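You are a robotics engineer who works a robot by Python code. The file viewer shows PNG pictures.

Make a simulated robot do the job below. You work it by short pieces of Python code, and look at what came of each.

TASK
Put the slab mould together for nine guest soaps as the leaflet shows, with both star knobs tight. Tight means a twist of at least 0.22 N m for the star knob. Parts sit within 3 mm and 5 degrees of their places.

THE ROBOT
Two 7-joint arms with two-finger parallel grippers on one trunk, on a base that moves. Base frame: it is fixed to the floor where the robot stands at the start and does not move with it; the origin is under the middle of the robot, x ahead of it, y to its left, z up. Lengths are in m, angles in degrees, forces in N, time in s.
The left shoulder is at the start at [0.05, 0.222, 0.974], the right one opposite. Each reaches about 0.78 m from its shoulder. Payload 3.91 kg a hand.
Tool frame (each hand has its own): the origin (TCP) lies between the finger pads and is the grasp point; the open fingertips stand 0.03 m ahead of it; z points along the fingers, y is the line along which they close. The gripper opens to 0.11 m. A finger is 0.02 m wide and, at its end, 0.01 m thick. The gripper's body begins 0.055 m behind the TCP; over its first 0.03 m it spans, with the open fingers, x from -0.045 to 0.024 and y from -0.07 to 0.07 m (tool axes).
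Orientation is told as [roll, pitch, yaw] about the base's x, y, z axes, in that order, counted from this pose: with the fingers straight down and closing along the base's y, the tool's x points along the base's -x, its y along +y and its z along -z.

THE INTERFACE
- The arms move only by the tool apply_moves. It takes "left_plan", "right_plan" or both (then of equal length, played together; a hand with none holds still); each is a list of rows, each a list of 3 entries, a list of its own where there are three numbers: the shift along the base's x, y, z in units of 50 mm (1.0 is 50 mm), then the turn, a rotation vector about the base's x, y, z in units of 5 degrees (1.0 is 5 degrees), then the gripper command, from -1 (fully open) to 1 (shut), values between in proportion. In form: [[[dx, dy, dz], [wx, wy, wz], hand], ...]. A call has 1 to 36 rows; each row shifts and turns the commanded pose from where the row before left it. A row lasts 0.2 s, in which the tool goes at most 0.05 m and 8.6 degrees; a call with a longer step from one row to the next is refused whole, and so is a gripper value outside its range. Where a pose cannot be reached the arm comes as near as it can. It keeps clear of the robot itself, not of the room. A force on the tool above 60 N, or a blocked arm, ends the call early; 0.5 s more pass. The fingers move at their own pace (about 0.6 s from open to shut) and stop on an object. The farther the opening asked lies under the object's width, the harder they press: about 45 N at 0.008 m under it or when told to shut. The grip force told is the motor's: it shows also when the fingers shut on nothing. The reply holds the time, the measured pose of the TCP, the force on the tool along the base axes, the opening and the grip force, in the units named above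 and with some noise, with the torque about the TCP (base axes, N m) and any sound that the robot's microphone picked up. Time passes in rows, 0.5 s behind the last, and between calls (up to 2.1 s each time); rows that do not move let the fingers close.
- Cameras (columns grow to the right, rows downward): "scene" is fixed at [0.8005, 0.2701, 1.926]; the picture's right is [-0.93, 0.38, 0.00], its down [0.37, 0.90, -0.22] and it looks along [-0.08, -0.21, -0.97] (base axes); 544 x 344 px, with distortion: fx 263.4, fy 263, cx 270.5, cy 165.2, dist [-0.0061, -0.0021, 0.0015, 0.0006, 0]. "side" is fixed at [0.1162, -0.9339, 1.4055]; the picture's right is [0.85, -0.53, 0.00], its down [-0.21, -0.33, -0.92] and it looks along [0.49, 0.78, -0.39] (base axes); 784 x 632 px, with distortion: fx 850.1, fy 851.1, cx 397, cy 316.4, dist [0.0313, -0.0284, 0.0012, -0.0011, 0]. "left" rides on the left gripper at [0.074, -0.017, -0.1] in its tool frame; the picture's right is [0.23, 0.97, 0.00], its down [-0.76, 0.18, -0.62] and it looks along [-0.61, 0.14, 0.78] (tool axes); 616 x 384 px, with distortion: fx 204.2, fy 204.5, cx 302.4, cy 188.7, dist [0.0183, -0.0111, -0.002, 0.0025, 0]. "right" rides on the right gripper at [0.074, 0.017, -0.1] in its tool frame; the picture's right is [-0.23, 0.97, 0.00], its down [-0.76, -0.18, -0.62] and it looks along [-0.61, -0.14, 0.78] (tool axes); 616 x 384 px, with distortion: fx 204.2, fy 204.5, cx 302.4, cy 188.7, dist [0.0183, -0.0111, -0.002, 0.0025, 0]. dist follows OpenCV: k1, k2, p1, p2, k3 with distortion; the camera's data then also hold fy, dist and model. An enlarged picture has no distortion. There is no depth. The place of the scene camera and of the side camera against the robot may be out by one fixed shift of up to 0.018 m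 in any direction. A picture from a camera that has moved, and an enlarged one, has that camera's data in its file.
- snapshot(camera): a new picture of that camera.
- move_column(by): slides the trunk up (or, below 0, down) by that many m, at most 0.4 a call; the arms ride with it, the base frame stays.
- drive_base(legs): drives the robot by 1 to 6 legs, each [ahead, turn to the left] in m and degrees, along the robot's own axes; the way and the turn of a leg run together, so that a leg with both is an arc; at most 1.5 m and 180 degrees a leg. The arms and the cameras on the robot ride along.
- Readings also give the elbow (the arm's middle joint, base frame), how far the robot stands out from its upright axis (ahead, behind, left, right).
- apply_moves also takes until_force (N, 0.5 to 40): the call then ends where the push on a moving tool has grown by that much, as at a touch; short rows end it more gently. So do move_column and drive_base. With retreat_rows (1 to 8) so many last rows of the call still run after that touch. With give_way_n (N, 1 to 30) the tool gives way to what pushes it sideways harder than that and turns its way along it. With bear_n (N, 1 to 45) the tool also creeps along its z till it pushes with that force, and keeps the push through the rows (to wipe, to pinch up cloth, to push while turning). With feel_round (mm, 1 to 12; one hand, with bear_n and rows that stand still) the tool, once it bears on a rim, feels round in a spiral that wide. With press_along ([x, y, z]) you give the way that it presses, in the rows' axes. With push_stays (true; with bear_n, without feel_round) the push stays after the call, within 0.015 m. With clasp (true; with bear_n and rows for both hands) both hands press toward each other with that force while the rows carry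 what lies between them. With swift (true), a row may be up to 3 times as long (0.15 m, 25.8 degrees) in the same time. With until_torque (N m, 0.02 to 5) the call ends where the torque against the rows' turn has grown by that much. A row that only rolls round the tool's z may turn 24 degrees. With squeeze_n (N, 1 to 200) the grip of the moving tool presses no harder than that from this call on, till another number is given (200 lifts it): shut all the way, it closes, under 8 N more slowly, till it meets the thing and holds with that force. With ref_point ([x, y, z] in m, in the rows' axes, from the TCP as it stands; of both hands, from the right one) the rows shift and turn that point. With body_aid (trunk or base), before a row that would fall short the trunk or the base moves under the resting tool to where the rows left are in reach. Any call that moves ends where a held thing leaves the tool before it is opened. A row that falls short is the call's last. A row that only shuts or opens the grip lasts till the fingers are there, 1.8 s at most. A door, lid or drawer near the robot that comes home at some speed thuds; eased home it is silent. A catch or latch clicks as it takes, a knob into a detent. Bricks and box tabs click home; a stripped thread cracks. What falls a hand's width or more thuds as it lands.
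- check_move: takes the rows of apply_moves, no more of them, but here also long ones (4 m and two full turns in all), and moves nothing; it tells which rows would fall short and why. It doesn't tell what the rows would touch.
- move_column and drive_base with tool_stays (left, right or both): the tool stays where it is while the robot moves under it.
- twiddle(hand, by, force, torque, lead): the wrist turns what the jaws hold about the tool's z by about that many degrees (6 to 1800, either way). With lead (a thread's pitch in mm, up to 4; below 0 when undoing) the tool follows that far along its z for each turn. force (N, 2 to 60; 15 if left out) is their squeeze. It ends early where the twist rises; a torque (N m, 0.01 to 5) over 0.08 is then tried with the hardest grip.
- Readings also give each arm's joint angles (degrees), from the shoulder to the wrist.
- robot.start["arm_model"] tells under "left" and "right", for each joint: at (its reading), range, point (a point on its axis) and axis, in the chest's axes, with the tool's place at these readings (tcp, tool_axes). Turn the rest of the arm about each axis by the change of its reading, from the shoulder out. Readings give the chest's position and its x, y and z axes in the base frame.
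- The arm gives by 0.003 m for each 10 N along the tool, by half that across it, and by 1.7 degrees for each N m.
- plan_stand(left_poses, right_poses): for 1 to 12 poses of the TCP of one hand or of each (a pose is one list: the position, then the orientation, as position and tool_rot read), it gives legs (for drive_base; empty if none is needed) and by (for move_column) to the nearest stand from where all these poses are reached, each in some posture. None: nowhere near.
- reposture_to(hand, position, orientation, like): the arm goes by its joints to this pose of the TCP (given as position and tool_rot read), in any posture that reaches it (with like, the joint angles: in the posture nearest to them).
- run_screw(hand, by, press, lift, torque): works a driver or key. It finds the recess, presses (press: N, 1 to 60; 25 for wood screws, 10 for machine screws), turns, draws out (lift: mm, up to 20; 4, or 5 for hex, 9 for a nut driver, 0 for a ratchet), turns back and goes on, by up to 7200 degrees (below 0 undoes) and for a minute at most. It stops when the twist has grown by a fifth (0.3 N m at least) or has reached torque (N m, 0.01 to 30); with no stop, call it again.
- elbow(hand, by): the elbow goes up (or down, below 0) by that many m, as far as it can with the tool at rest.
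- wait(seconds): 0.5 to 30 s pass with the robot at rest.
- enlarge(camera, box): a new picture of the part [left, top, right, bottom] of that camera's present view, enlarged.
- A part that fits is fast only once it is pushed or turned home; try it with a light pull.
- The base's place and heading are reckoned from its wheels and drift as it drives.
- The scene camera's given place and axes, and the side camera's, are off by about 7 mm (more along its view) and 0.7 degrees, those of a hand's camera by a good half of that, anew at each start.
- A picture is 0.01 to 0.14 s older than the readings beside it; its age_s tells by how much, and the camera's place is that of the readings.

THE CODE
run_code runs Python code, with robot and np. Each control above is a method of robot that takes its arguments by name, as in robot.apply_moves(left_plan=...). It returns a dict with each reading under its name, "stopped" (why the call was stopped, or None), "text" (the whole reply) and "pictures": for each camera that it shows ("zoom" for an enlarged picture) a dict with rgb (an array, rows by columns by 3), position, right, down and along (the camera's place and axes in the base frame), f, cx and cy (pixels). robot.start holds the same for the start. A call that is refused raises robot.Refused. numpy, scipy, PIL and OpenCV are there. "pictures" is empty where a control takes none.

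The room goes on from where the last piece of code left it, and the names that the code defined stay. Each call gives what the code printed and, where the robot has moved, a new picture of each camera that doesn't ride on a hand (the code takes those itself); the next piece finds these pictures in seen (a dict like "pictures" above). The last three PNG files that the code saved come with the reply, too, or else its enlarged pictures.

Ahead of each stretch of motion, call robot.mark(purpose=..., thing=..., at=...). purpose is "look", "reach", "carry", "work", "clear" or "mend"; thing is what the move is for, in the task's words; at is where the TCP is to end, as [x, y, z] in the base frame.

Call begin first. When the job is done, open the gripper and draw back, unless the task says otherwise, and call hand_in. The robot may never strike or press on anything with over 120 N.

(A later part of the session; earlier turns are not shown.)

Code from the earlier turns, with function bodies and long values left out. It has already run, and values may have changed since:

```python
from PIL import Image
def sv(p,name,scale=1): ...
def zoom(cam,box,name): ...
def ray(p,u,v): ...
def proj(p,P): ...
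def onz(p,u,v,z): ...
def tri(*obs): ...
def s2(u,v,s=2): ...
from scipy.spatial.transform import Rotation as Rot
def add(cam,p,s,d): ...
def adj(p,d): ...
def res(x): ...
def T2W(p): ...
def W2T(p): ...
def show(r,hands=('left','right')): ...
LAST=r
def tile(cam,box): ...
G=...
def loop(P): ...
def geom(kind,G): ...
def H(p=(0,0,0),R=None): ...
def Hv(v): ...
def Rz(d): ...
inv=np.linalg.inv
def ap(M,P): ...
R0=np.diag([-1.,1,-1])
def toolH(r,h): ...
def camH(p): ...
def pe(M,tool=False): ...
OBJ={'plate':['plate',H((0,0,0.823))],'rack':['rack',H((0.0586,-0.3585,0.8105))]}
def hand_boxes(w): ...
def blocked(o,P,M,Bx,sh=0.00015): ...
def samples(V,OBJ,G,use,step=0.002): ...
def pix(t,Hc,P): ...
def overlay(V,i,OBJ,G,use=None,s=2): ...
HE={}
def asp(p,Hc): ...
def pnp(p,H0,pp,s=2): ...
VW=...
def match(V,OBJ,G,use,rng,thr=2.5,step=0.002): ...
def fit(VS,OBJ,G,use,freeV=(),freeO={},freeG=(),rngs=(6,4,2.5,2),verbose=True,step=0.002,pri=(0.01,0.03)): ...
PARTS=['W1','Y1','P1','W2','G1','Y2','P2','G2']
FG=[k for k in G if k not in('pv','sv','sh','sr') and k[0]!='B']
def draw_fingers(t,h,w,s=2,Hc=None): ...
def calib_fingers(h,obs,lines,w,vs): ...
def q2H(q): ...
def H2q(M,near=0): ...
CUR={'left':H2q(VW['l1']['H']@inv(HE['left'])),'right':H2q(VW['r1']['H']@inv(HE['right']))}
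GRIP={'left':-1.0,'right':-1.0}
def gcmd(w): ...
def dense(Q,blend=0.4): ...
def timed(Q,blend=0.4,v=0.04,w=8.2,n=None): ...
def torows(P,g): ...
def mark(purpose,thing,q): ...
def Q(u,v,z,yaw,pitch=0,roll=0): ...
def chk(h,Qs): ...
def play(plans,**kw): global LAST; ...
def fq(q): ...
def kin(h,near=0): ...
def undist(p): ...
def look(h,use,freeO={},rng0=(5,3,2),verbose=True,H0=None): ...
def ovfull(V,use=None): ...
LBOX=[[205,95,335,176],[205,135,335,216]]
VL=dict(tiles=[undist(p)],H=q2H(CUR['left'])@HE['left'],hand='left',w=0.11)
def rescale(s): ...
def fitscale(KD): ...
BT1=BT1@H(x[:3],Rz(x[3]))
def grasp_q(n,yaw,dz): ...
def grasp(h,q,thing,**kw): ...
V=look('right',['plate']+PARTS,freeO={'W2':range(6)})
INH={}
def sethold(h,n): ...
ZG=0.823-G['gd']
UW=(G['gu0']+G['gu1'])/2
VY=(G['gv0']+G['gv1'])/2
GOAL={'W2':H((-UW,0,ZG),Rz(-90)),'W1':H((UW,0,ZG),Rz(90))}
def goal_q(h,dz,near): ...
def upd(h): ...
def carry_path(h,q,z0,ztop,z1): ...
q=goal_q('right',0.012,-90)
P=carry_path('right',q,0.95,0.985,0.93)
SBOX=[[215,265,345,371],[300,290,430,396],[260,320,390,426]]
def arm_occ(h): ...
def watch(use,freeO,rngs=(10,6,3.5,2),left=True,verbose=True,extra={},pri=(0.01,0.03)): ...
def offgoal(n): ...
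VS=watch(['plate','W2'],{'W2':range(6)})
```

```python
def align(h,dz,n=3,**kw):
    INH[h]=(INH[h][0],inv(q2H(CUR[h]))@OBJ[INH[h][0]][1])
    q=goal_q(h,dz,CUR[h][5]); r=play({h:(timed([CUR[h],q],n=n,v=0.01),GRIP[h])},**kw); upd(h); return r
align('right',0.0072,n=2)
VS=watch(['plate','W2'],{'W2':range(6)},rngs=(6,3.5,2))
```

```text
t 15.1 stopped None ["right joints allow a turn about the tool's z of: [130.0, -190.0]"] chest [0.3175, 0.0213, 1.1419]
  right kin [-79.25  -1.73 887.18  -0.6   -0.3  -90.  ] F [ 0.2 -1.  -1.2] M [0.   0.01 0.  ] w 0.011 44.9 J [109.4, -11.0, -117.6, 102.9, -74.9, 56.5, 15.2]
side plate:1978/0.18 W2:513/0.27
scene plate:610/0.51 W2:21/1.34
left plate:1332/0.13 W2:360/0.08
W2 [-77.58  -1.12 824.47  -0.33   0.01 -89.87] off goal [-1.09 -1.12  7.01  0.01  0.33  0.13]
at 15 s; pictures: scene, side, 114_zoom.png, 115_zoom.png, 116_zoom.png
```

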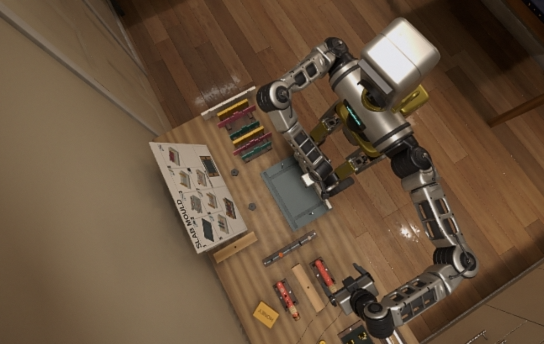

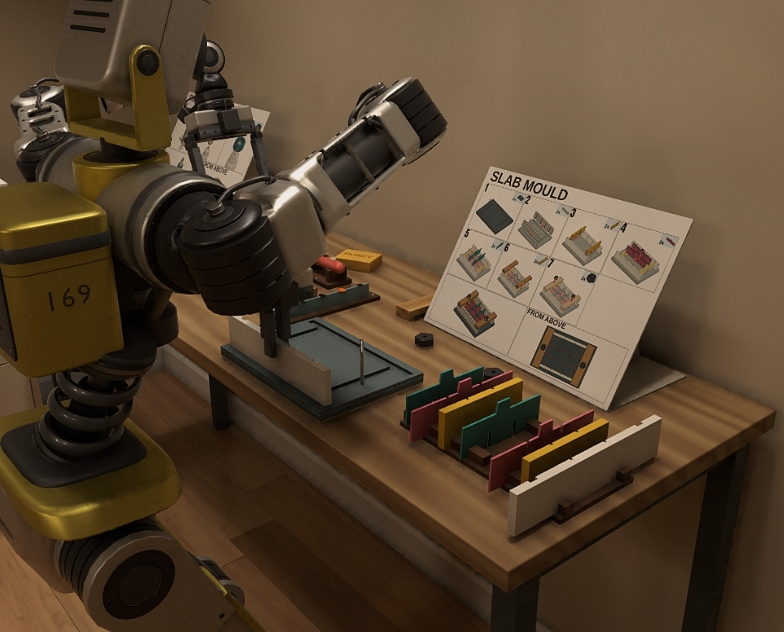

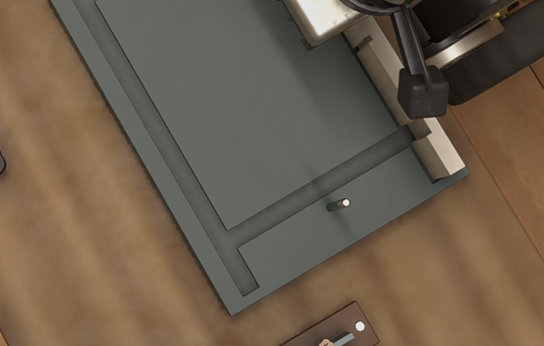

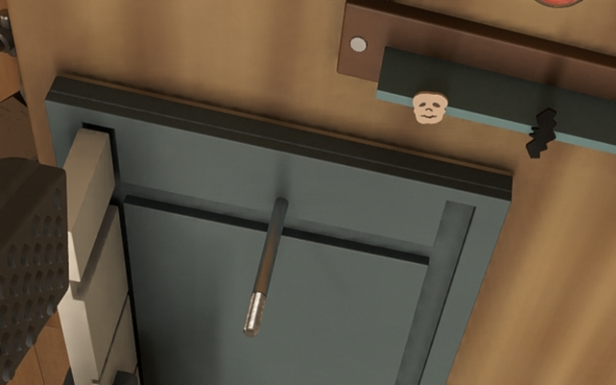

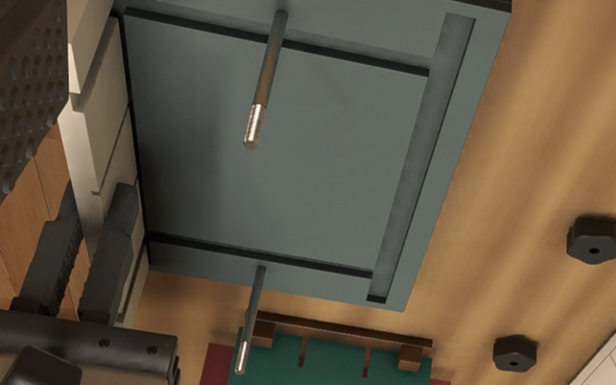

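```python
def tiny(): Image.new('RGB',(8,8)).save('t.png')
def shift(h,d,n=2,yaw=0,**kw):
    INH[h]=(INH[h][0],inv(q2H(CUR[h]))@OBJ[INH[h][0]][1])
    q=CUR[h]+np.r_[np.array(d)/1000,0,0,yaw]; r=play({h:(np.linspace(CUR[h],q,n+1),GRIP[h])},**kw); upd(h); return r
shift('right',[1.09,1.12,-0.6])
VS=watch(['plate','W2'],{'W2':range(6)},rngs=(6,3.5,2)); tiny()
```

```text
t 15.7 stopped None ["right joints allow a turn about the tool's z of: [130.0, -190.0]"] chest [0.3176, 0.0213, 1.1419]
  right kin [-77.33  -0.98 887.68  -0.6   -0.3  -89.9 ] F [ 0.4  0.1 -1.2] M [-0.01 -0.03  0.  ] w 0.011 44.9 J [109.2, -11.2, -117.7, 102.5, -74.9, 56.5, 15.0]
side plate:1969/0.18 W2:505/0.28
scene plate:601/0.50 W2:24/0.19
left plate:1231/0.14 W2:283/0.11
W2 [-76.8    0.13 823.68  -0.3    0.01 -89.84] off goal [-0.3   0.13  6.22  0.01  0.3   0.16]
at 16 s; pictures: scene, side, t.png
```

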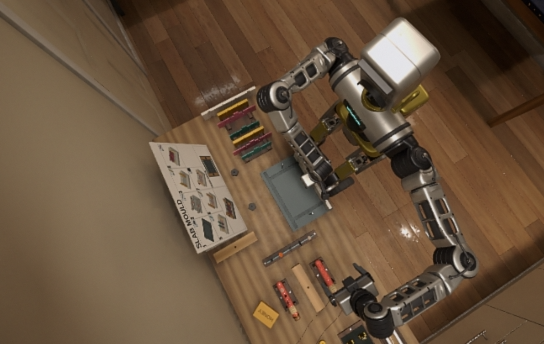

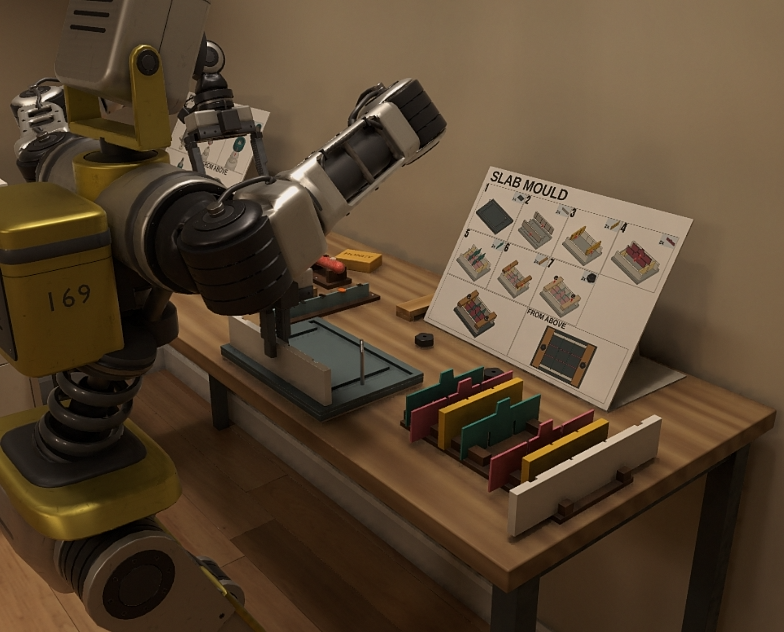

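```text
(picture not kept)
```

```python
def insert(h,d0,down,yaw=0,force=6,step=2.0):
    INH[h]=(INH[h][0],inv(q2H(CUR[h]))@OBJ[INH[h][0]][1])
    k0=kin(h,CUR[h][5]); c0=CUR[h].copy()
    a=CUR[h]+np.r_[np.array(d0)/1000,0,0,yaw]; b=a-[0,0,down/1000,0,0,0]
    P=np.vstack([CUR[h],np.linspace(a,b,int(np.ceil(down/step))+1)])
    r=play({h:(P,GRIP[h])},until_force=force)
    if r['stopped']:
        CUR[h]=a.copy(); CUR[h][2]=c0[2]+kin(h)[2]-k0[2]
    upd(h); return r
insert('right',[0.35,-0.1,-0.2],7.2,yaw=-0.16)
VS=watch(['plate','W2'],{'W2':range(6)},rngs=(8,5,3,2)); sv(VS['side']['tiles'][2],'a.png')
```

```text
t 17.0 stopped None ["right joints allow a turn about the tool's z of: [130.0, -190.0]"] chest [0.3173, 0.021, 1.142]
  right kin [-77.13  -1.72 882.18  -0.4   -0.2  -90.2 ] F [-0.9 -1.2  3.2] M [-0.43  0.03  0.09] w 0.011 45.0 J [108.4, -11.6, -118.4, 101.9, -75.4, 56.0, 15.2]
side plate:1989/0.18 W2:367/0.28
scene plate:617/0.46 W2:25/1.73
left plate:1270/0.14 W2:235/0.11
W2 [-76.24   0.58 817.32  -0.58   0.03 -90.15] off goal [ 0.26  0.58 -0.13  0.03  0.58 -0.15]
at 17 s; pictures: scene, side, a.png
```

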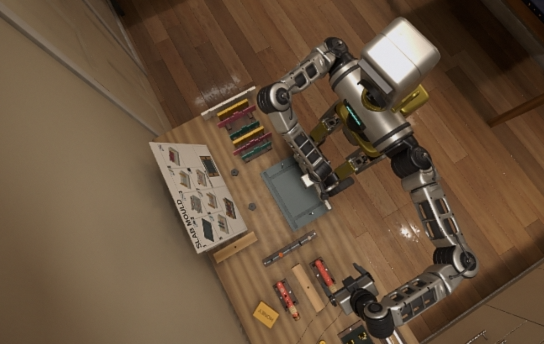

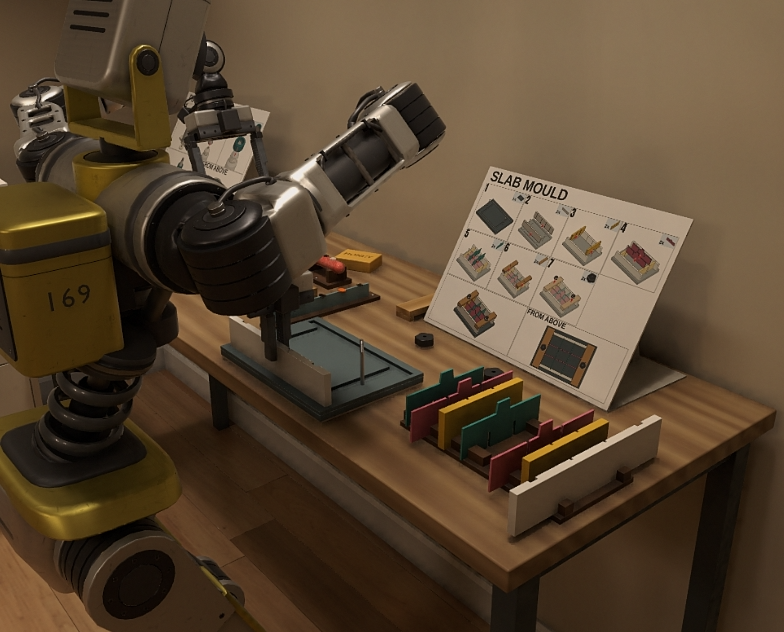

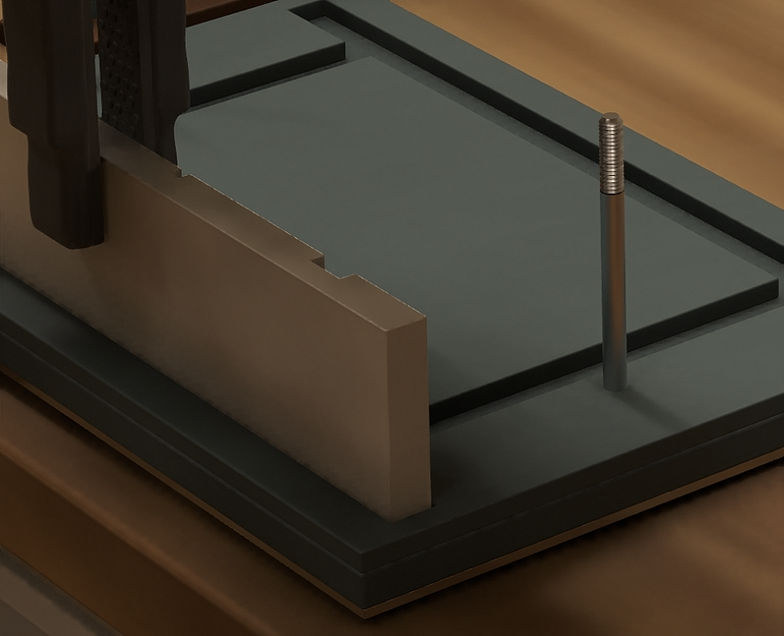

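```python
shift('right',[-0.25,-0.5,0.6],n=1)
VS=watch(['plate','W2'],{'W2':range(6)},rngs=(5,3,2)); tiny()
```

```text
t 17.3 stopped None ["right joints allow a turn about the tool's z of: [130.0, -190.0]"] chest [0.3175, 0.0212, 1.1419]
  right kin [-77.22  -1.7  882.18  -0.4   -0.2  -90.2 ] F [-0.2 -0.3  0.6] M [0.03 0.02 0.07] w 0.011 45.2 J [108.5, -11.6, -118.4, 101.9, -75.5, 56.0, 15.3]
side plate:1990/0.18 W2:365/0.28
scene plate:618/0.47 W2:26/1.70
left plate:1271/0.14 W2:233/0.12
W2 [-76.22   0.59 817.31  -0.55   0.03 -90.14] off goal [ 0.28  0.59 -0.14  0.03  0.55 -0.14]
at 17 s; pictures: scene, side, t.png
```

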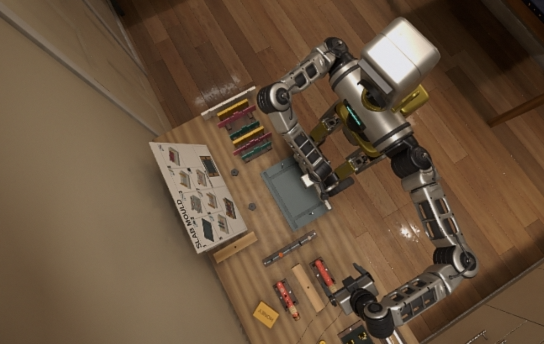

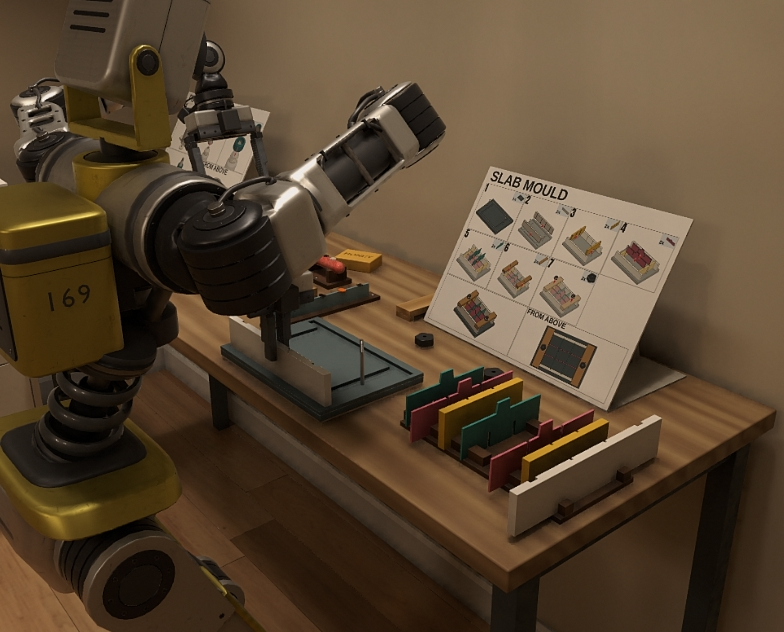

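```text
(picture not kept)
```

```python
def release_to(h,qn,w,w2,thing,thing2,ztop=0.965,z0=0.925,z1=None,pre=None):
    a=CUR[h].copy(); P0=[a.copy()]; g=[]
    if pre is not None: a[:3]+=np.array(pre)/1000; P0+=[a.copy(),a.copy()]; g+=[GRIP[h]]*2
    P0+=[a.copy()]; g+=[gcmd(w)]
    mark('clear',thing,a)
    play({h:(np.array(P0),g)}); INH.pop(h,None)
    mark('reach',thing2,qn)
    P=carry_path(h,qn,z0,ztop,z1 or qn[2]+0.01)
    t=robot.check_move(**{h+'_plan':torows(P,GRIP[h])[:36]})['text']
    if 'every row' not in t: print(t); return
    return play({h:(P,[gcmd(w)]*4+[gcmd(w2)])})
qn=grasp_q('W1',-180,0.043)
release_to('right',qn,0.026,0.026,'long wall','second long wall',pre=[-0.3,-0.7,0.1])
VS=watch(['plate','W2'],{'W2':range(6)},rngs=(5,3,2))
RACK=[p for p in PARTS if p!='W2']
V=look('right',RACK); sv(ovfull(V),'a.png')
```

```text
t 18.2 stopped None ["right joints allow a turn about the tool's z of: [130.0, -190.0]"] chest [0.3175, 0.0213, 1.1419]
  right kin [-77.01  -2.34 882.88  -0.3   -0.2  -90.3 ] F [-0.5  0.3 -0.9] M [ 0.02 -0.02  0.  ] w 0.0263 0.2 J [108.7, -11.4, -118.5, 102.5, -75.7, 55.8, 15.8]
t 22.7 stopped None ["right joints allow a turn about the tool's z of: [140.0, -190.0]"] chest [0.3175, 0.0214, 1.1419]
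  right kin [  59.92 -492.61  906.38   -0.1     0.   -180.2 ] F [-0.8  0.4  0.4] M [ 0.01  0.03 -0.01] w 0.0263 0.1 J [109.6, 73.0, -123.5, 100.2, -86.8, 74.6, 26.0]
side plate:736/0.15 W2:332/0.22
scene plate:803/0.59 W2:497/0.21
left plate:1302/0.16 W2:414/0.10
W2 [-77.01   0.2  817.97   0.01   0.04 -90.08] off goal [-0.51  0.2   0.51  0.04 -0.01 -0.08]
c W1:187/0.31 Y1:129/0.40 P1:313/0.18 G1:241/0.26 Y2:145/0.21 P2:148/0.38 G2:100/0.30
vis [  61.66 -493.18  905.97   -0.1    -0.17 -180.01] minus expected [ 3.43 -1.27 -3.14 -0.1  -0.17  0.19]
at 23 s; pictures: scene, side, a.png
```

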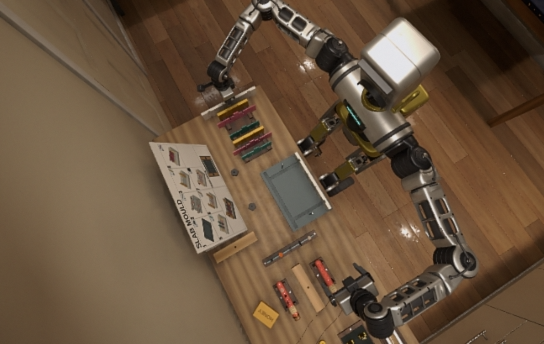

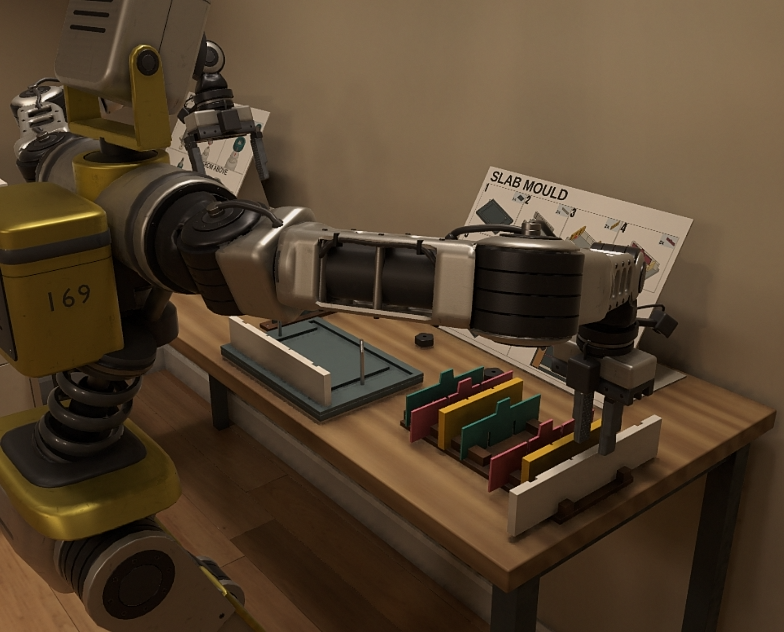

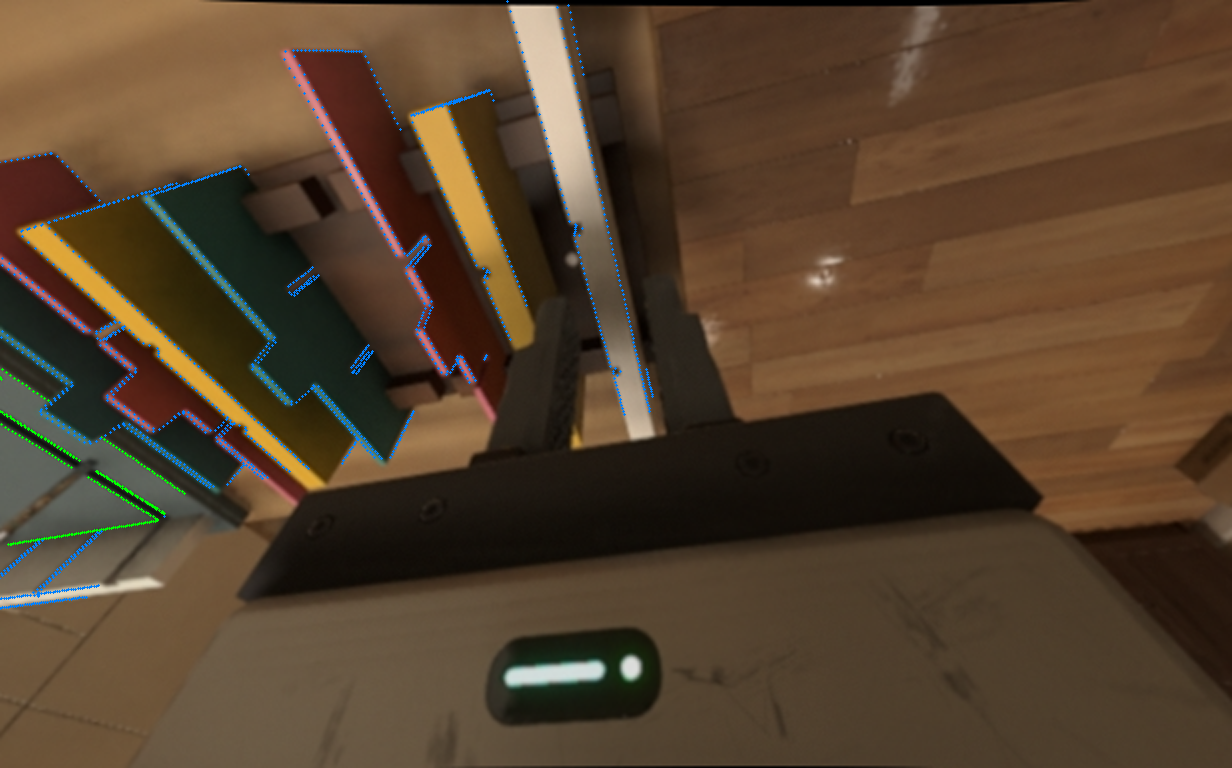

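```python
import copy
OBJ0=copy.deepcopy(OBJ); OBJ0['W2old']=['W',H((0.05969,-0.38116,0.8106),Rz(-0.39))]; del OBJ0['W2']
for k in VW: VW[k]['OBJ']=OBJ0
occ=arm_occ('right')
J={'side':dict(VS['side'],tiles=VS['side']['tiles']+[tile('side',b) for b in([395,355,525,461],[430,420,560,526],[490,440,620,546])],occ=occ),
   'scene':dict(VS['scene'],tiles=VS['scene']['tiles']+[tile('scene',[195,85,285,142]),tile('scene',[200,115,290,172])],occ=occ),'left':VS['left'],'l1':VW['l1'],'r1':VW['r1'],'r2':VW['r2'],'r3':V}
fit(J,OBJ,G,['plate']+PARTS,freeV=list(J),freeO={**{n:(0,1,2,3,5) for n in RACK},'W2':range(6)},rngs=(2.5,2),step=0.003)
print(offgoal('W2'))
for k in('side','scene'): print(k,pe(inv(VW[k]['H'])@J[k]['H']))
for n in RACK: print(n,pe(OBJ[n][1]))
sv(overlay(J['scene'],1,OBJ,G,s=2.5),'a.png')
```

```text
side plate:523/0.12 W1:247/0.26 Y1:128/0.21 P1:225/0.21 W2:233/0.17 G1:224/0.12 Y2:149/0.09 P2:136/0.09 G2:100/0.13
scene plate:579/0.46 W1:194/0.14 Y1:110/0.09 P1:179/0.08 W2:310/0.12 G1:214/0.10 Y2:250/0.11 P2:198/0.13 G2:129/0.14
left plate:847/0.14 W2:267/0.08 P2:8/0.36 G2:18/0.15
l1 plate:891/0.20 G1:62/0.14 Y2:221/0.16 P2:215/0.15 G2:233/0.14
r1 plate:985/0.25 W1:295/0.16 Y1:249/0.13 P1:132/0.24 G1:408/0.15 Y2:403/0.11 P2:281/0.15 G2:200/0.13
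r2 plate:53/0.14 W1:275/0.13 Y1:196/0.11 P1:142/0.11 G1:90/0.25 Y2:166/0.23 P2:163/0.19 G2:156/0.21
r3 plate:26/0.16 W1:120/0.25 Y1:78/0.36 P1:193/0.20 G1:158/0.26 Y2:94/0.25 P2:97/0.37 G2:63/0.24
[-0.46 -0.32  0.27  0.02  0.17 -0.11]
side [ 1.54  0.55 -0.63  0.02 -0.07  0.03]
scene [ 2.97  2.38  1.88  0.12 -0.17 -0.01]
W1 [  58.36 -492.14  810.29   -0.      0.     -0.17]
Y1 [  58.49 -455.26  810.17   -0.16   -0.     -0.19]
P1 [  58.75 -418.08  810.24    2.03    0.01   -0.2 ]
G1 [  58.88 -343.97  810.33    2.03    0.01   -0.22]
Y2 [  58.9  -306.94  810.32    0.     -0.     -0.19]
P2 [  59.11 -269.87  810.39    2.08    0.01   -0.19]
G2 [  59.2  -232.85  810.4     2.08    0.01   -0.21]
at 23 s; pictures: a.png
```

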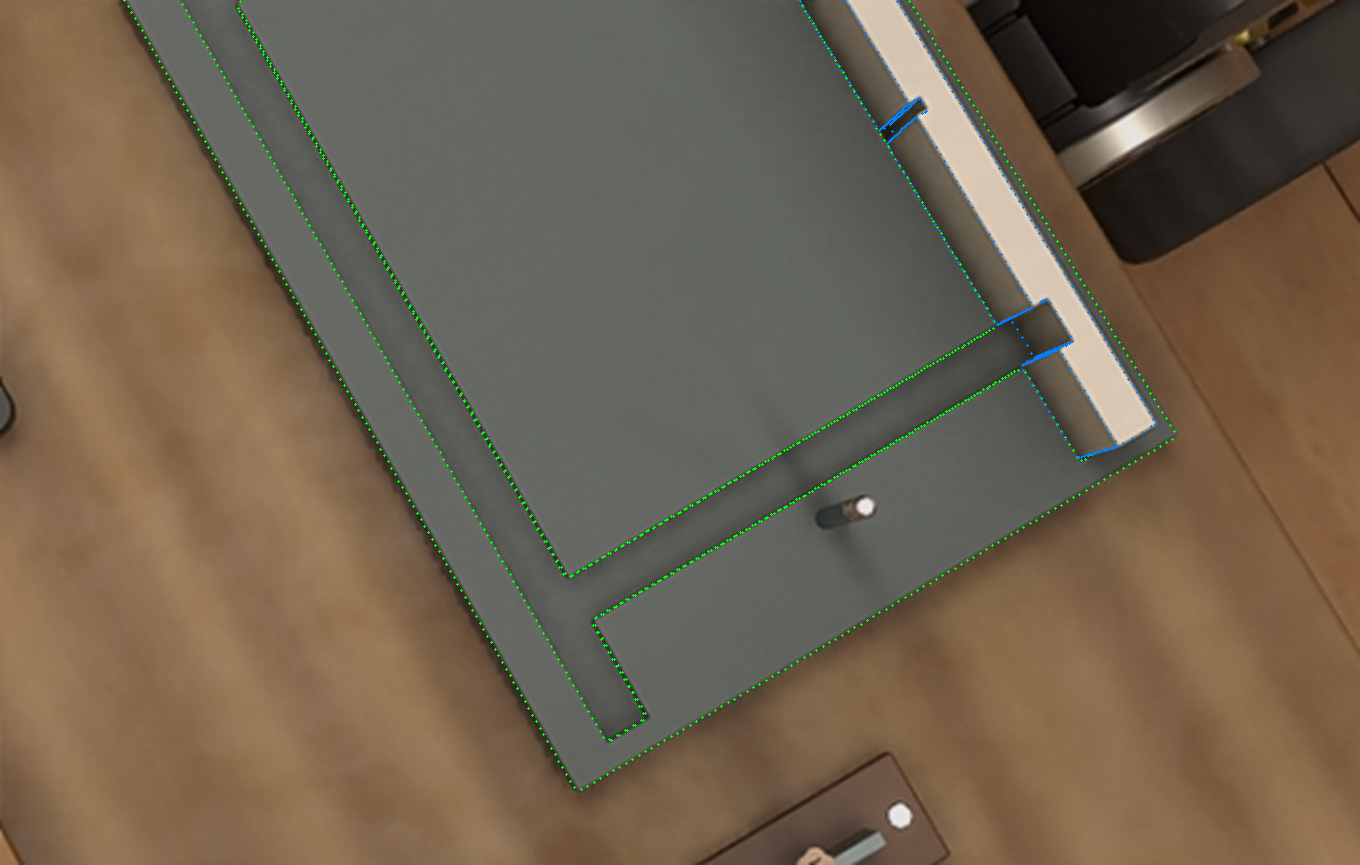

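```python
G['pb']=0.0145
geom0=geom
def geom(kind,G):
    E,B=geom0(kind,G)
    if kind=='plate':
        pu,pv,z=G['pu'],G['pv'],-G['pb']
        E=np.concatenate([E,np.array(loop([(-pu,-pv,z),(pu,-pv,z),(pu,pv,z),(-pu,pv,z)]))])
    return E,B
fit({k:J[k] for k in('side','left')},OBJ,G,['plate'],freeG=['pb'],rngs=(5,3,2),verbose=False); print(G['pb'])
J['side0']=VW['side']
fit(J,OBJ,G,['plate']+PARTS,freeV=list(J),freeO={**{n:(0,1,2,3,5) for n in RACK},'W2':range(6)},freeG=FG+['pb'],rngs=(2.5,2),step=0.003)
print(offgoal('W2'));print({k:round(float(v)*1000,2) for k,v in G.items()})
print(pe(inv(VW['side']['H'])@J['side']['H']))
for n in RACK: print(n,pe(OBJ[n][1]))
tiny()
```

```text
0.015307120484324449
side plate:678/0.13 W1:250/0.26 Y1:128/0.20 P1:227/0.22 W2:232/0.15 G1:224/0.11 Y2:148/0.15 P2:134/0.09 G2:100/0.12
scene plate:457/0.35 W1:194/0.12 Y1:112/0.13 P1:179/0.08 W2:308/0.14 G1:214/0.09 Y2:251/0.11 P2:198/0.13 G2:129/0.13
left plate:913/0.13 W2:269/0.04 P2:8/0.38 G2:18/0.18
l1 plate:895/0.18 G1:62/0.21 Y2:221/0.17 P2:214/0.16 G2:231/0.13
r1 plate:842/0.24 W1:295/0.19 Y1:251/0.15 P1:133/0.23 G1:409/0.17 Y2:406/0.12 P2:275/0.15 G2:199/0.15
r2 plate:78/0.10 W1:277/0.13 Y1:197/0.11 P1:140/0.12 G1:90/0.24 Y2:158/0.15 P2:165/0.15 G2:156/0.20
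r3 plate:26/0.15 W1:122/0.22 Y1:77/0.28 P1:193/0.15 G1:158/0.23 Y2:93/0.28 P2:97/0.36 G2:64/0.24
side0 plate:1507/0.15 W1:525/0.12 Y1:335/0.16 P1:452/0.22 G1:213/0.11 Y2:241/0.13 P2:269/0.07 G2:208/0.11
[-0.43 -0.33  0.27 -0.01  0.14 -0.13]
{'pu': 97.01, 'pv': 142.9, 'gu0': 69.84, 'gu1': 83.14, 'gv': 135.5, 'gv0': 92.39, 'gv1': 105.51, 'gd': 5.54, 'sv': 114.01, 'sh': 73.98, 'sr': 3.04, 'WL': 134.78, 'Wt': 5.98, 'Wh': 55.45, 'Ww0': 92.47, 'Ww1': 105.4, 'Wwd': 4.48, 'Wn0': 29.42, 'Wn1': 33.4, 'Wnd': 3.48, 'YL': 74.25, 'Yt': 5.97, 'Yh': 55.65, 'Yn0': 22.0, 'Yn1': 25.98, 'Ynd': 3.46, 'PL': 95.89, 'Dt': 1.51, 'Dh': 47.72, 'Ps0': 29.32, 'Ps1': 33.66, 'GL': 73.37, 'Gs0': 21.83, 'Gs1': 26.17, 'tb': 12.87, 'tt': 10.95, 'th': 16.02, 'sd': 23.29, 'BL': 93.44, 'Bw': 19.46, 'Bh': 12.16, 'Bl': 8.11, 'Bi': 83.1, 'pb': 15.24}
[ 0.36 -0.23  0.1  -0.01 -0.02  0.  ]
W1 [  58.15 -491.84  810.7    -0.04    0.     -0.21]
Y1 [  58.29 -454.92  810.49   -0.17   -0.     -0.21]
P1 [  58.54 -417.81  810.54    1.96    0.01   -0.22]
G1 [  58.77 -343.72  810.52    1.97    0.01   -0.23]
Y2 [  58.85 -306.73  810.44   -0.06   -0.     -0.22]
P2 [  59.03 -269.68  810.51    2.02    0.01   -0.22]
G2 [  59.14 -232.64  810.49    2.08    0.01   -0.24]
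at 23 s; pictures: t.png
```

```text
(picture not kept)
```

```python
G['Wh']=0.0556
for n in('W1','W2'): OBJ[n][1][2,3]-=0.00015
VW['side']=dict(VW['side'],H=J['side']['H']); VW['scene']=dict(VW['scene'],H=J['scene']['H']); VL['H']=J['left']['H']
CUR['right']=H2q(V['H']@inv(HE['right']),-180)
def pick(n,yaw,dz,thing,**kw):
    global RACK
    grasp('right',grasp_q(n,yaw,dz),thing,**kw)
    if OBJ[n][0] in 'PG':
        M=OBJ[n][1]; OBJ[n][1]=H([M[0,3],CUR['right'][1],M[2,3]],Rz(pe(M)[5]))
    V=look('right',RACK+['plate'],freeO={n:(0,1,3,5)}); sethold('right',n); RACK=[p for p in RACK if p!=n]; return V
def carry(h,dz,near,thing,z0=0.95,ztop=0.985,z1=0.93):
    q=goal_q(h,dz,near); print('to',fq(q)); P=carry_path(h,q,z0,ztop,z1)
    t=robot.check_move(**{h+'_plan':torows(P,GRIP[h])[:36]})['text']; print(len(P),t)
    assert 'every row' in t
    mark('carry',thing,goal_q(h,0,near)); play({h:(P,GRIP[h])}); upd(h)
V=pick('W1',-180,0.008,'second long wall')
assert 0.009<LAST['right_gripper_width']<0.013
carry('right',0.010,-90,'second long wall',z1=0.94)
VS=watch(['plate','W2','W1'],{'W1':range(6)}); sv(overlay(VS['left'],0,OBJ,G,s=1.5),'a.png')
```

```text
t 24.3 stopped None ["right joints allow a turn about the tool's z of: [140.0, -200.0]"] chest [0.3175, 0.0212, 1.1419]
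  right kin [  54.7  -490.19  876.78    0.1     0.6  -180.5 ] F [-0.3 -1.3  0.8] M [-0.03 -0.04  0.02] w 0.0109 44.6 J [105.6, 72.6, -124.5, 100.5, -89.2, 69.7, 27.8]
c W1:92/0.20 Y1:143/0.10 P1:245/0.14 G1:203/0.29 Y2:67/0.22 P2:55/0.42 G2:1/0.12
vis [  57.41 -491.66  875.8     0.15    0.35 -180.5 ] minus expected [-0.75  0.15  1.65  0.15  0.35 -0.29]
W1 [  58.06 -491.68  810.55   -0.5    -0.     -0.44] in hand [  -0.26   -0.15  -65.26   -0.35    0.35 -179.94]
to [ 77.04  -0.65 892.71  -0.35   0.35 -90.06]
22 every row is in reach
t 29.0 stopped None ["right joints allow a turn about the tool's z of: [190.0, -150.0]"] chest [0.3176, 0.0214, 1.1421]
  right kin [ 75.31  -0.53 891.48  -0.1    0.1  -89.9 ] F [-0.   0.5 -2.1] M [-0.01 -0.01 -0.02] w 0.0109 44.5 J [93.0, -5.6, -107.3, 71.3, -81.2, 74.2, -14.0]
side plate:1509/0.16 W2:446/0.15 W1:853/0.26
scene plate:328/0.45 W2:471/0.14 W1:30/1.04
left plate:1136/0.12 W2:414/0.09 W1:337/0.18
W1 [ 76.06   1.57 826.18  -0.17   0.18  90.26] off goal [-0.43  1.57  8.73 -0.18 -0.17  0.26]
at 29 s; pictures: scene, side, a.png
```

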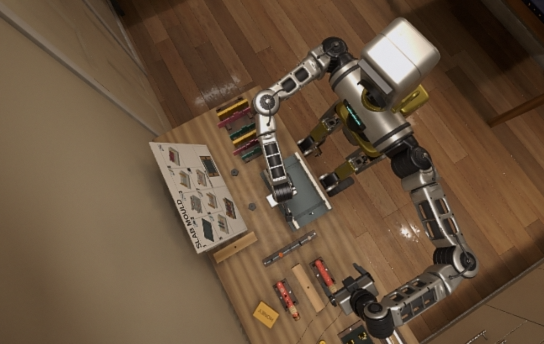

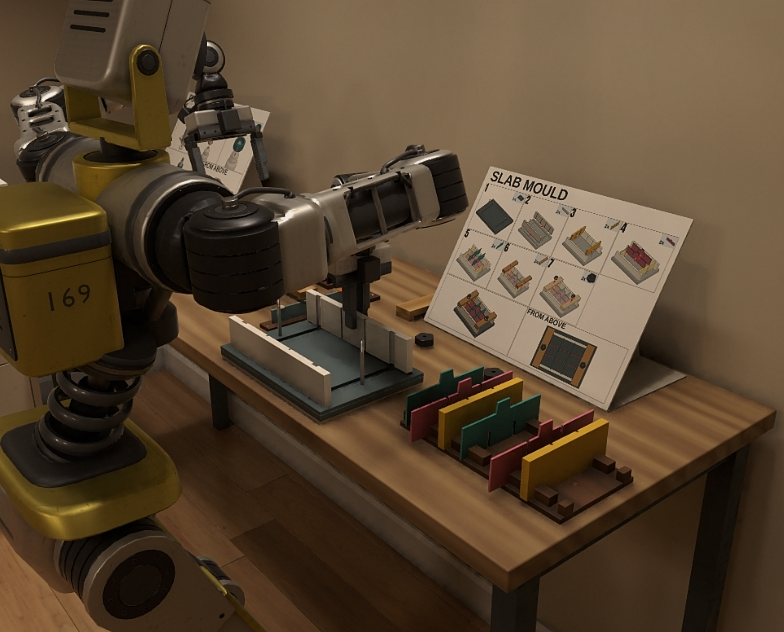

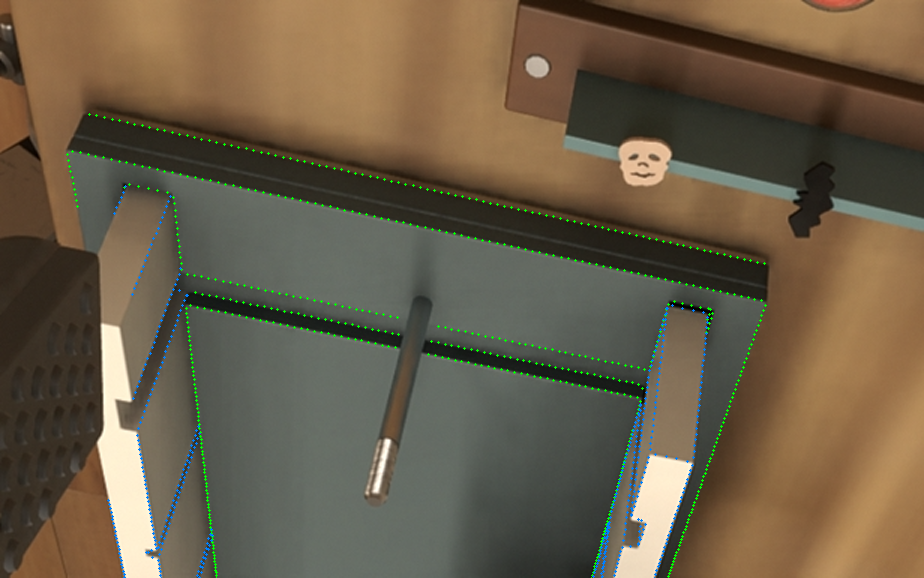

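```python
def trim(h,n,use,dz,tol=(0.3,0.35,0.15),maxit=3,**kw):
    global VS
    for i in range(maxit):
        o=offgoal(n)
        if abs(o[0])<=tol[0] and abs(o[1])<=tol[1] and abs(o[5])<=tol[2] and o[2]<dz+2: return True
        shift(h,[-o[0],-o[1],min(0,dz-o[2])],yaw=-o[5],n=2)
        VS=watch(use,{n:range(6)},rngs=(6,3.5,2),verbose=False,**kw)
    o=offgoal(n); return abs(o[0])<=tol[0] and abs(o[1])<=tol[1] and abs(o[5])<=tol[2]
ok=trim('right','W1',['plate','W2','W1'],6.8); print(ok)
if ok:
    o=offgoal('W1'); insert('right',[-o[0],-o[1],-0.3],o[2]+0.4,yaw=-o[5])
    VS=watch(['plate','W2','W1'],{'W1':range(6)},rngs=(8,5,3,2))
sv(VS['side']['tiles'][1],'a.png')
```

```text
t 29.7 stopped None ["right joints allow a turn about the tool's z of: [190.0, -150.0]"] chest [0.3176, 0.0213, 1.1421]
  right kin [ 76.01  -1.33 890.88  -0.1    0.1  -90.  ] F [ 0.1 -0.1 -0.8] M [-0.02 -0.01 -0.03] w 0.0109 45.0 J [92.9, -5.3, -107.4, 71.6, -81.3, 74.0, -14.0]
W1 [ 76.21  -0.01 824.7   -0.17   0.15  90.22] off goal [-0.28 -0.01  7.25 -0.15 -0.17  0.22]
t 30.3 stopped None ["right joints allow a turn about the tool's z of: [190.0, -150.0]"] chest [0.3176, 0.0213, 1.1421]
  right kin [ 76.03  -1.14 891.08  -0.2    0.2  -90.4 ] F [-0.1  0.6 -1.5] M [-0.01 -0.01  0.01] w 0.0109 44.9 J [92.9, -5.4, -107.4, 71.5, -81.3, 74.0, -13.5]
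W1 [ 76.26   0.27 824.78  -0.17   0.16  89.85] off goal [-0.23  0.27  7.32 -0.16 -0.17 -0.15]
True
t 31.6 stopped None ["right joints allow a turn about the tool's z of: [190.0, -150.0]"] chest [0.3176, 0.0211, 1.1421]
  right kin [ 75.62  -1.18 883.38  -0.2    0.5  -90.2 ] F [ 1.  -1.4  0.8] M [ 0.23 -0.13  0.14] w 0.0109 45.6 J [91.9, -5.6, -107.8, 70.8, -81.6, 73.4, -14.2]
side plate:1472/0.16 W2:446/0.15 W1:647/0.28
scene plate:333/0.39 W2:472/0.14 W1:23/1.18
left plate:1202/0.13 W2:414/0.09 W1:338/0.13
W1 [ 76.28   0.65 817.11   0.27  -0.09  90.04] off goal [-0.21  0.65 -0.34  0.09  0.27  0.04]
at 32 s; pictures: scene, side, a.png
```

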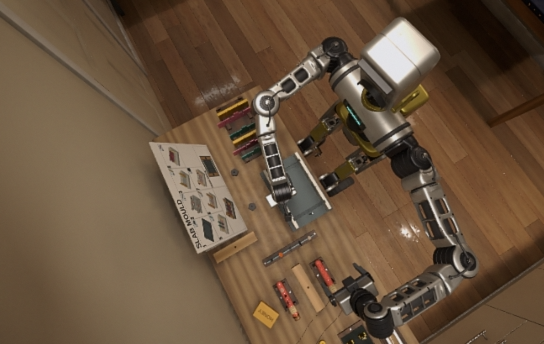

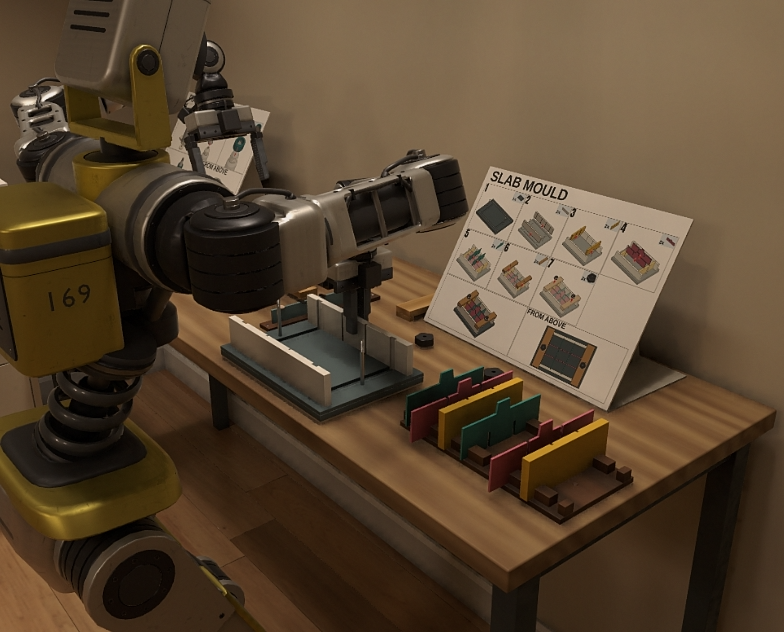

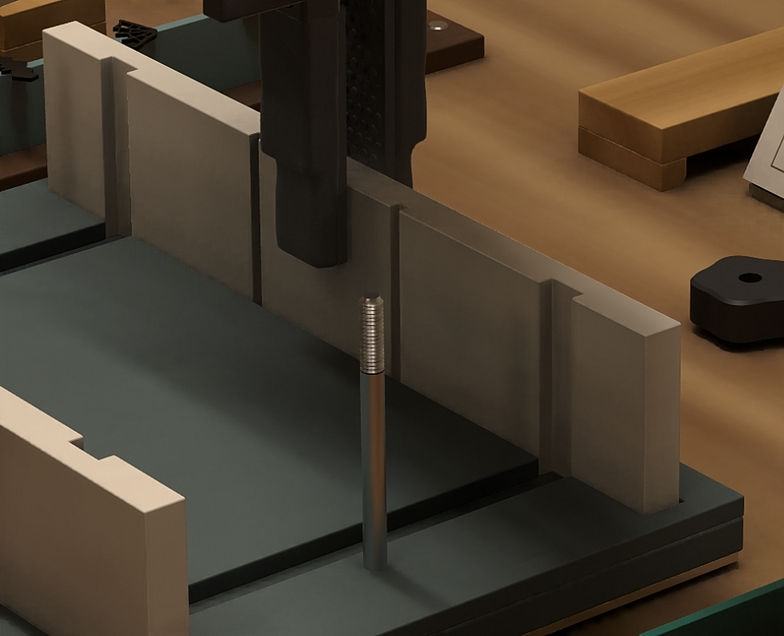

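```python
def grasp_q(n,yaw,dz,dx=None):
    M=OBJ[n][1]; k=OBJ[n][0]; top=G[k+'h'] if k in 'WY' else G['Dh']+G['th']
    dx=(-0.024 if k=='Y' else 0) if dx is None else dx
    c=ap(M,[dx,0,top-0.01 if k in 'WY' else 0.010]); z=ap(M,[0,0,top])[2]
    return Q(c[0],c[1],z+dz,yaw+pe(M)[5])
CUR['right']=kin('right',-90)+[0.0008,0,0,0,0,0]
release_to('right',grasp_q('Y1',0,0.043),0.026,0.026,'second long wall','end wall',pre=[0.1,-0.9,0.6])
MOULD=['plate','W1','W2']
VS=watch(MOULD,{'W1':range(6),'W2':range(6)},rngs=(6,3,2))
V=look('right',RACK); sv(ovfull(V),'a.png',0.6)
```

```text
t 32.5 stopped None ["right joints allow a turn about the tool's z of: [190.0, -150.0]"] chest [0.3175, 0.0213, 1.1421]
  right kin [ 75.44  -2.57 882.68  -0.1    0.5  -90.1 ] F [-0.7 -0.5 -0.4] M [-0.02  0.01  0.02] w 0.0264 0.1 J [92.0, -5.3, -107.8, 71.4, -81.8, 73.2, -13.9]
t 36.5 stopped None ["right joints allow a turn about the tool's z of: [310.0, -20.0]"] chest [0.3176, 0.0213, 1.1423]
  right kin [  33.88 -455.38  910.08   -0.2     0.     -0.3 ] F [-0.3  0.5  1. ] M [0.   0.   0.04] w 0.0264 0.0 J [99.5, 75.7, -110.3, 110.4, -91.9, 79.0, -144.4]
side plate:727/0.13 W2:206/0.20
scene plate:444/0.41 W1:336/0.15 W2:474/0.12
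left plate:1301/0.13 W1:427/0.12 W2:415/0.06
W1 [ 75.9    1.94 819.14  -0.23   0.02  90.03] off goal [-0.6   1.94  1.69 -0.02 -0.23  0.03]
W2 [-76.89  -0.26 817.43  -0.09  -0.05 -90.08] off goal [-0.39 -0.26 -0.02 -0.05  0.09 -0.08]
c Y1:189/0.18 P1:162/0.26 G1:237/0.14 Y2:186/0.22 P2:168/0.38 G2:45/0.14
vis [  34.01 -455.14  909.1    -0.42   -0.16   -0.32] minus expected [-0.29 -0.44 -0.04 -0.42 -0.16 -0.11]
at 36 s; pictures: scene, side, a.png
```

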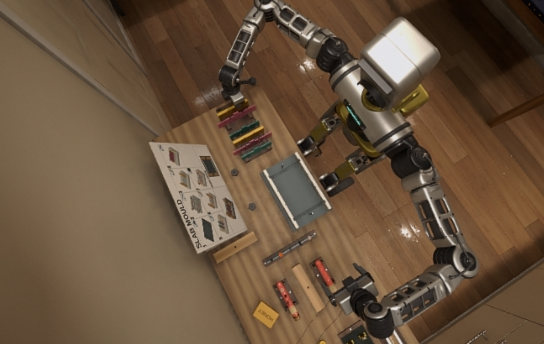

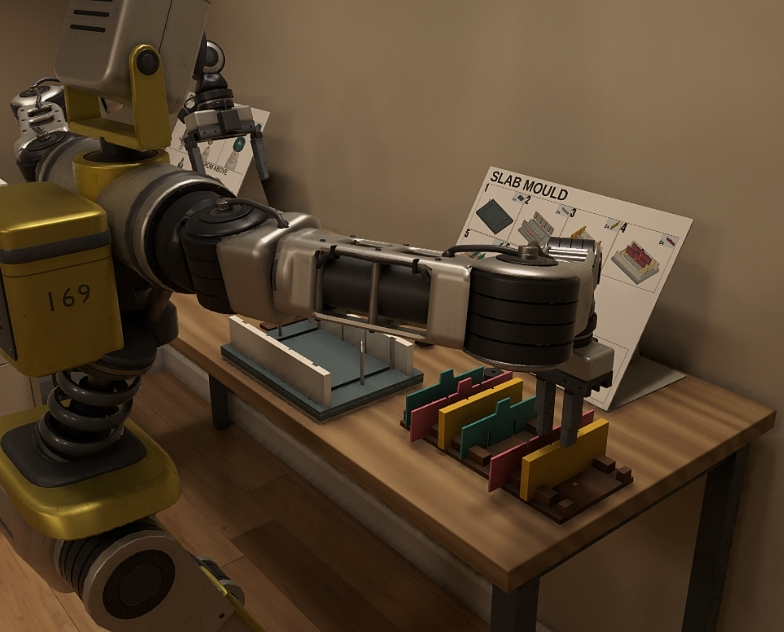

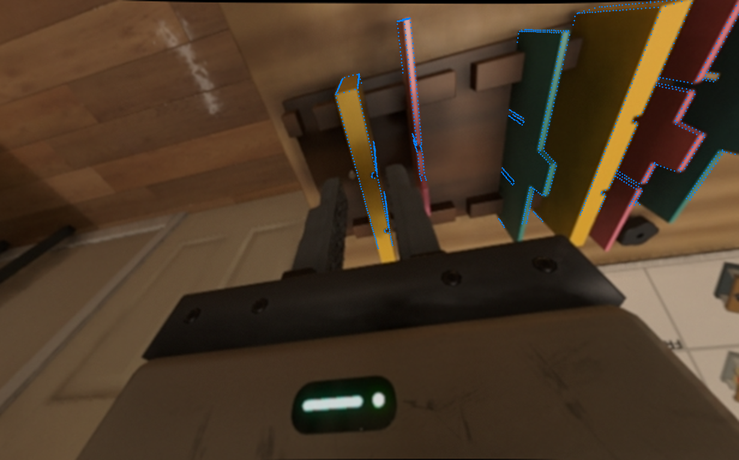

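```python
def rest(n,u=None,v=None):
    M=OBJ[n][1]; OBJ[n][1]=H((M[0,3] if u is None else u,M[1,3] if v is None else v,GOAL[n][2,3]),Rz(pe(M)[5]))
rest('W1',u=UW-0.0002,v=0); rest('W2')
VS['side']['occ']=[(M,B*0.6) for M,B in VS['side']['occ'][1:]]
fit(VS,OBJ,G,MOULD,freeV=['left'],freeO={'W1':range(6),'W2':range(6)},rngs=(4,2.5,2)); print(offgoal('W1'),offgoal('W2'))
rest('W1'); rest('W2')
fit(VS,OBJ,G,MOULD,freeV=['left'],freeO={'W1':(0,1,5),'W2':(0,1,5)},rngs=(2.5,2)); print(offgoal('W1'),offgoal('W2'))
GOAL['Y1']=H((0,-VY,ZG),Rz(0)); GOAL['Y2']=H((0,VY,ZG),Rz(180))
if abs(offgoal('W1')[1])<0.9:
    V=pick('Y1',0,0.008,'end wall')
    assert 0.009<LAST['right_gripper_width']<0.013
    carry('right',0.0556+0.005,0,'end wall',z0=0.95,ztop=0.995,z1=0.972)
    V=look('right',MOULD+['Y1','G2','P2'],freeO={'Y1':(0,1,3,5)}); print(offgoal('Y1'))
    sv(ovfull(V),'a.png')
```

```text
side plate:1485/0.14 W1:188/0.35 W2:574/0.13
scene plate:436/0.42 W1:338/0.14 W2:473/0.13
left plate:1277/0.13 W1:417/0.15 W2:415/0.07
[-0.27 -0.15  1.52  0.02 -0.55  0.04] [-0.42 -0.23  0.11  0.02  0.16 -0.1 ]
side plate:1460/0.13 W1:199/0.34 W2:576/0.17
scene plate:537/0.37 W1:337/0.31 W2:481/0.16
left plate:1310/0.21 W1:425/0.17 W2:415/0.10
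[-0.74 -0.54  0.    0.    0.   -0.01] [-0.19 -0.09  0.    0.    0.   -0.1 ]
t 38.0 stopped None ["right joints allow a turn about the tool's z of: [310.0, -20.0]"] chest [0.3175, 0.0213, 1.1423]
  right kin [  34.97 -454.73  873.88    0.2    -0.3    -0.  ] F [-0.4  0.6  0.8] M [ 0.04 -0.02 -0.01] w 0.0116 44.6 J [94.8, 74.6, -111.9, 108.7, -94.4, 73.0, -144.7]
c Y1:109/0.12 P1:154/0.16 G1:190/0.17 Y2:105/0.32 P2:9/0.53
vis [  34.36 -454.94  873.29    0.06   -0.36    0.08] minus expected [ 0.07 -0.24 -0.85  0.06 -0.36  0.29]
Y1 [  58.74 -455.07  810.49    0.27   -0.     -0.04] in hand [ 23.98  -0.23 -62.96   0.21   0.36  -0.13]
to [-24.38 -98.56 940.86  -0.21  -0.36   0.13]
18 every row is in reach
t 41.8 stopped None ["right joints allow a turn about the tool's z of: [260.0, -80.0]"] chest [0.3176, 0.0214, 1.142]
  right kin [-22.94 -97.24 939.78   0.1    0.    -0.  ] F [ 0.2 -0.2 -0.9] M [-0.02  0.03 -0.03] w 0.0116 44.7 J [100.8, 16.3, -103.8, 113.0, -84.5, 76.0, -84.4]
c plate:464/0.23 W1:184/0.57 W2:230/0.33 Y1:128/0.35 G2:224/0.36 P2:191/0.27
vis [-24.34 -97.94 939.56   0.14  -0.28   0.08] minus expected [ 0.03  0.63 -1.3   0.35  0.08 -0.05]
[-0.08  1.42 60.6   0.32  0.    0.29]
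at 42 s; pictures: scene, side, a.png
```

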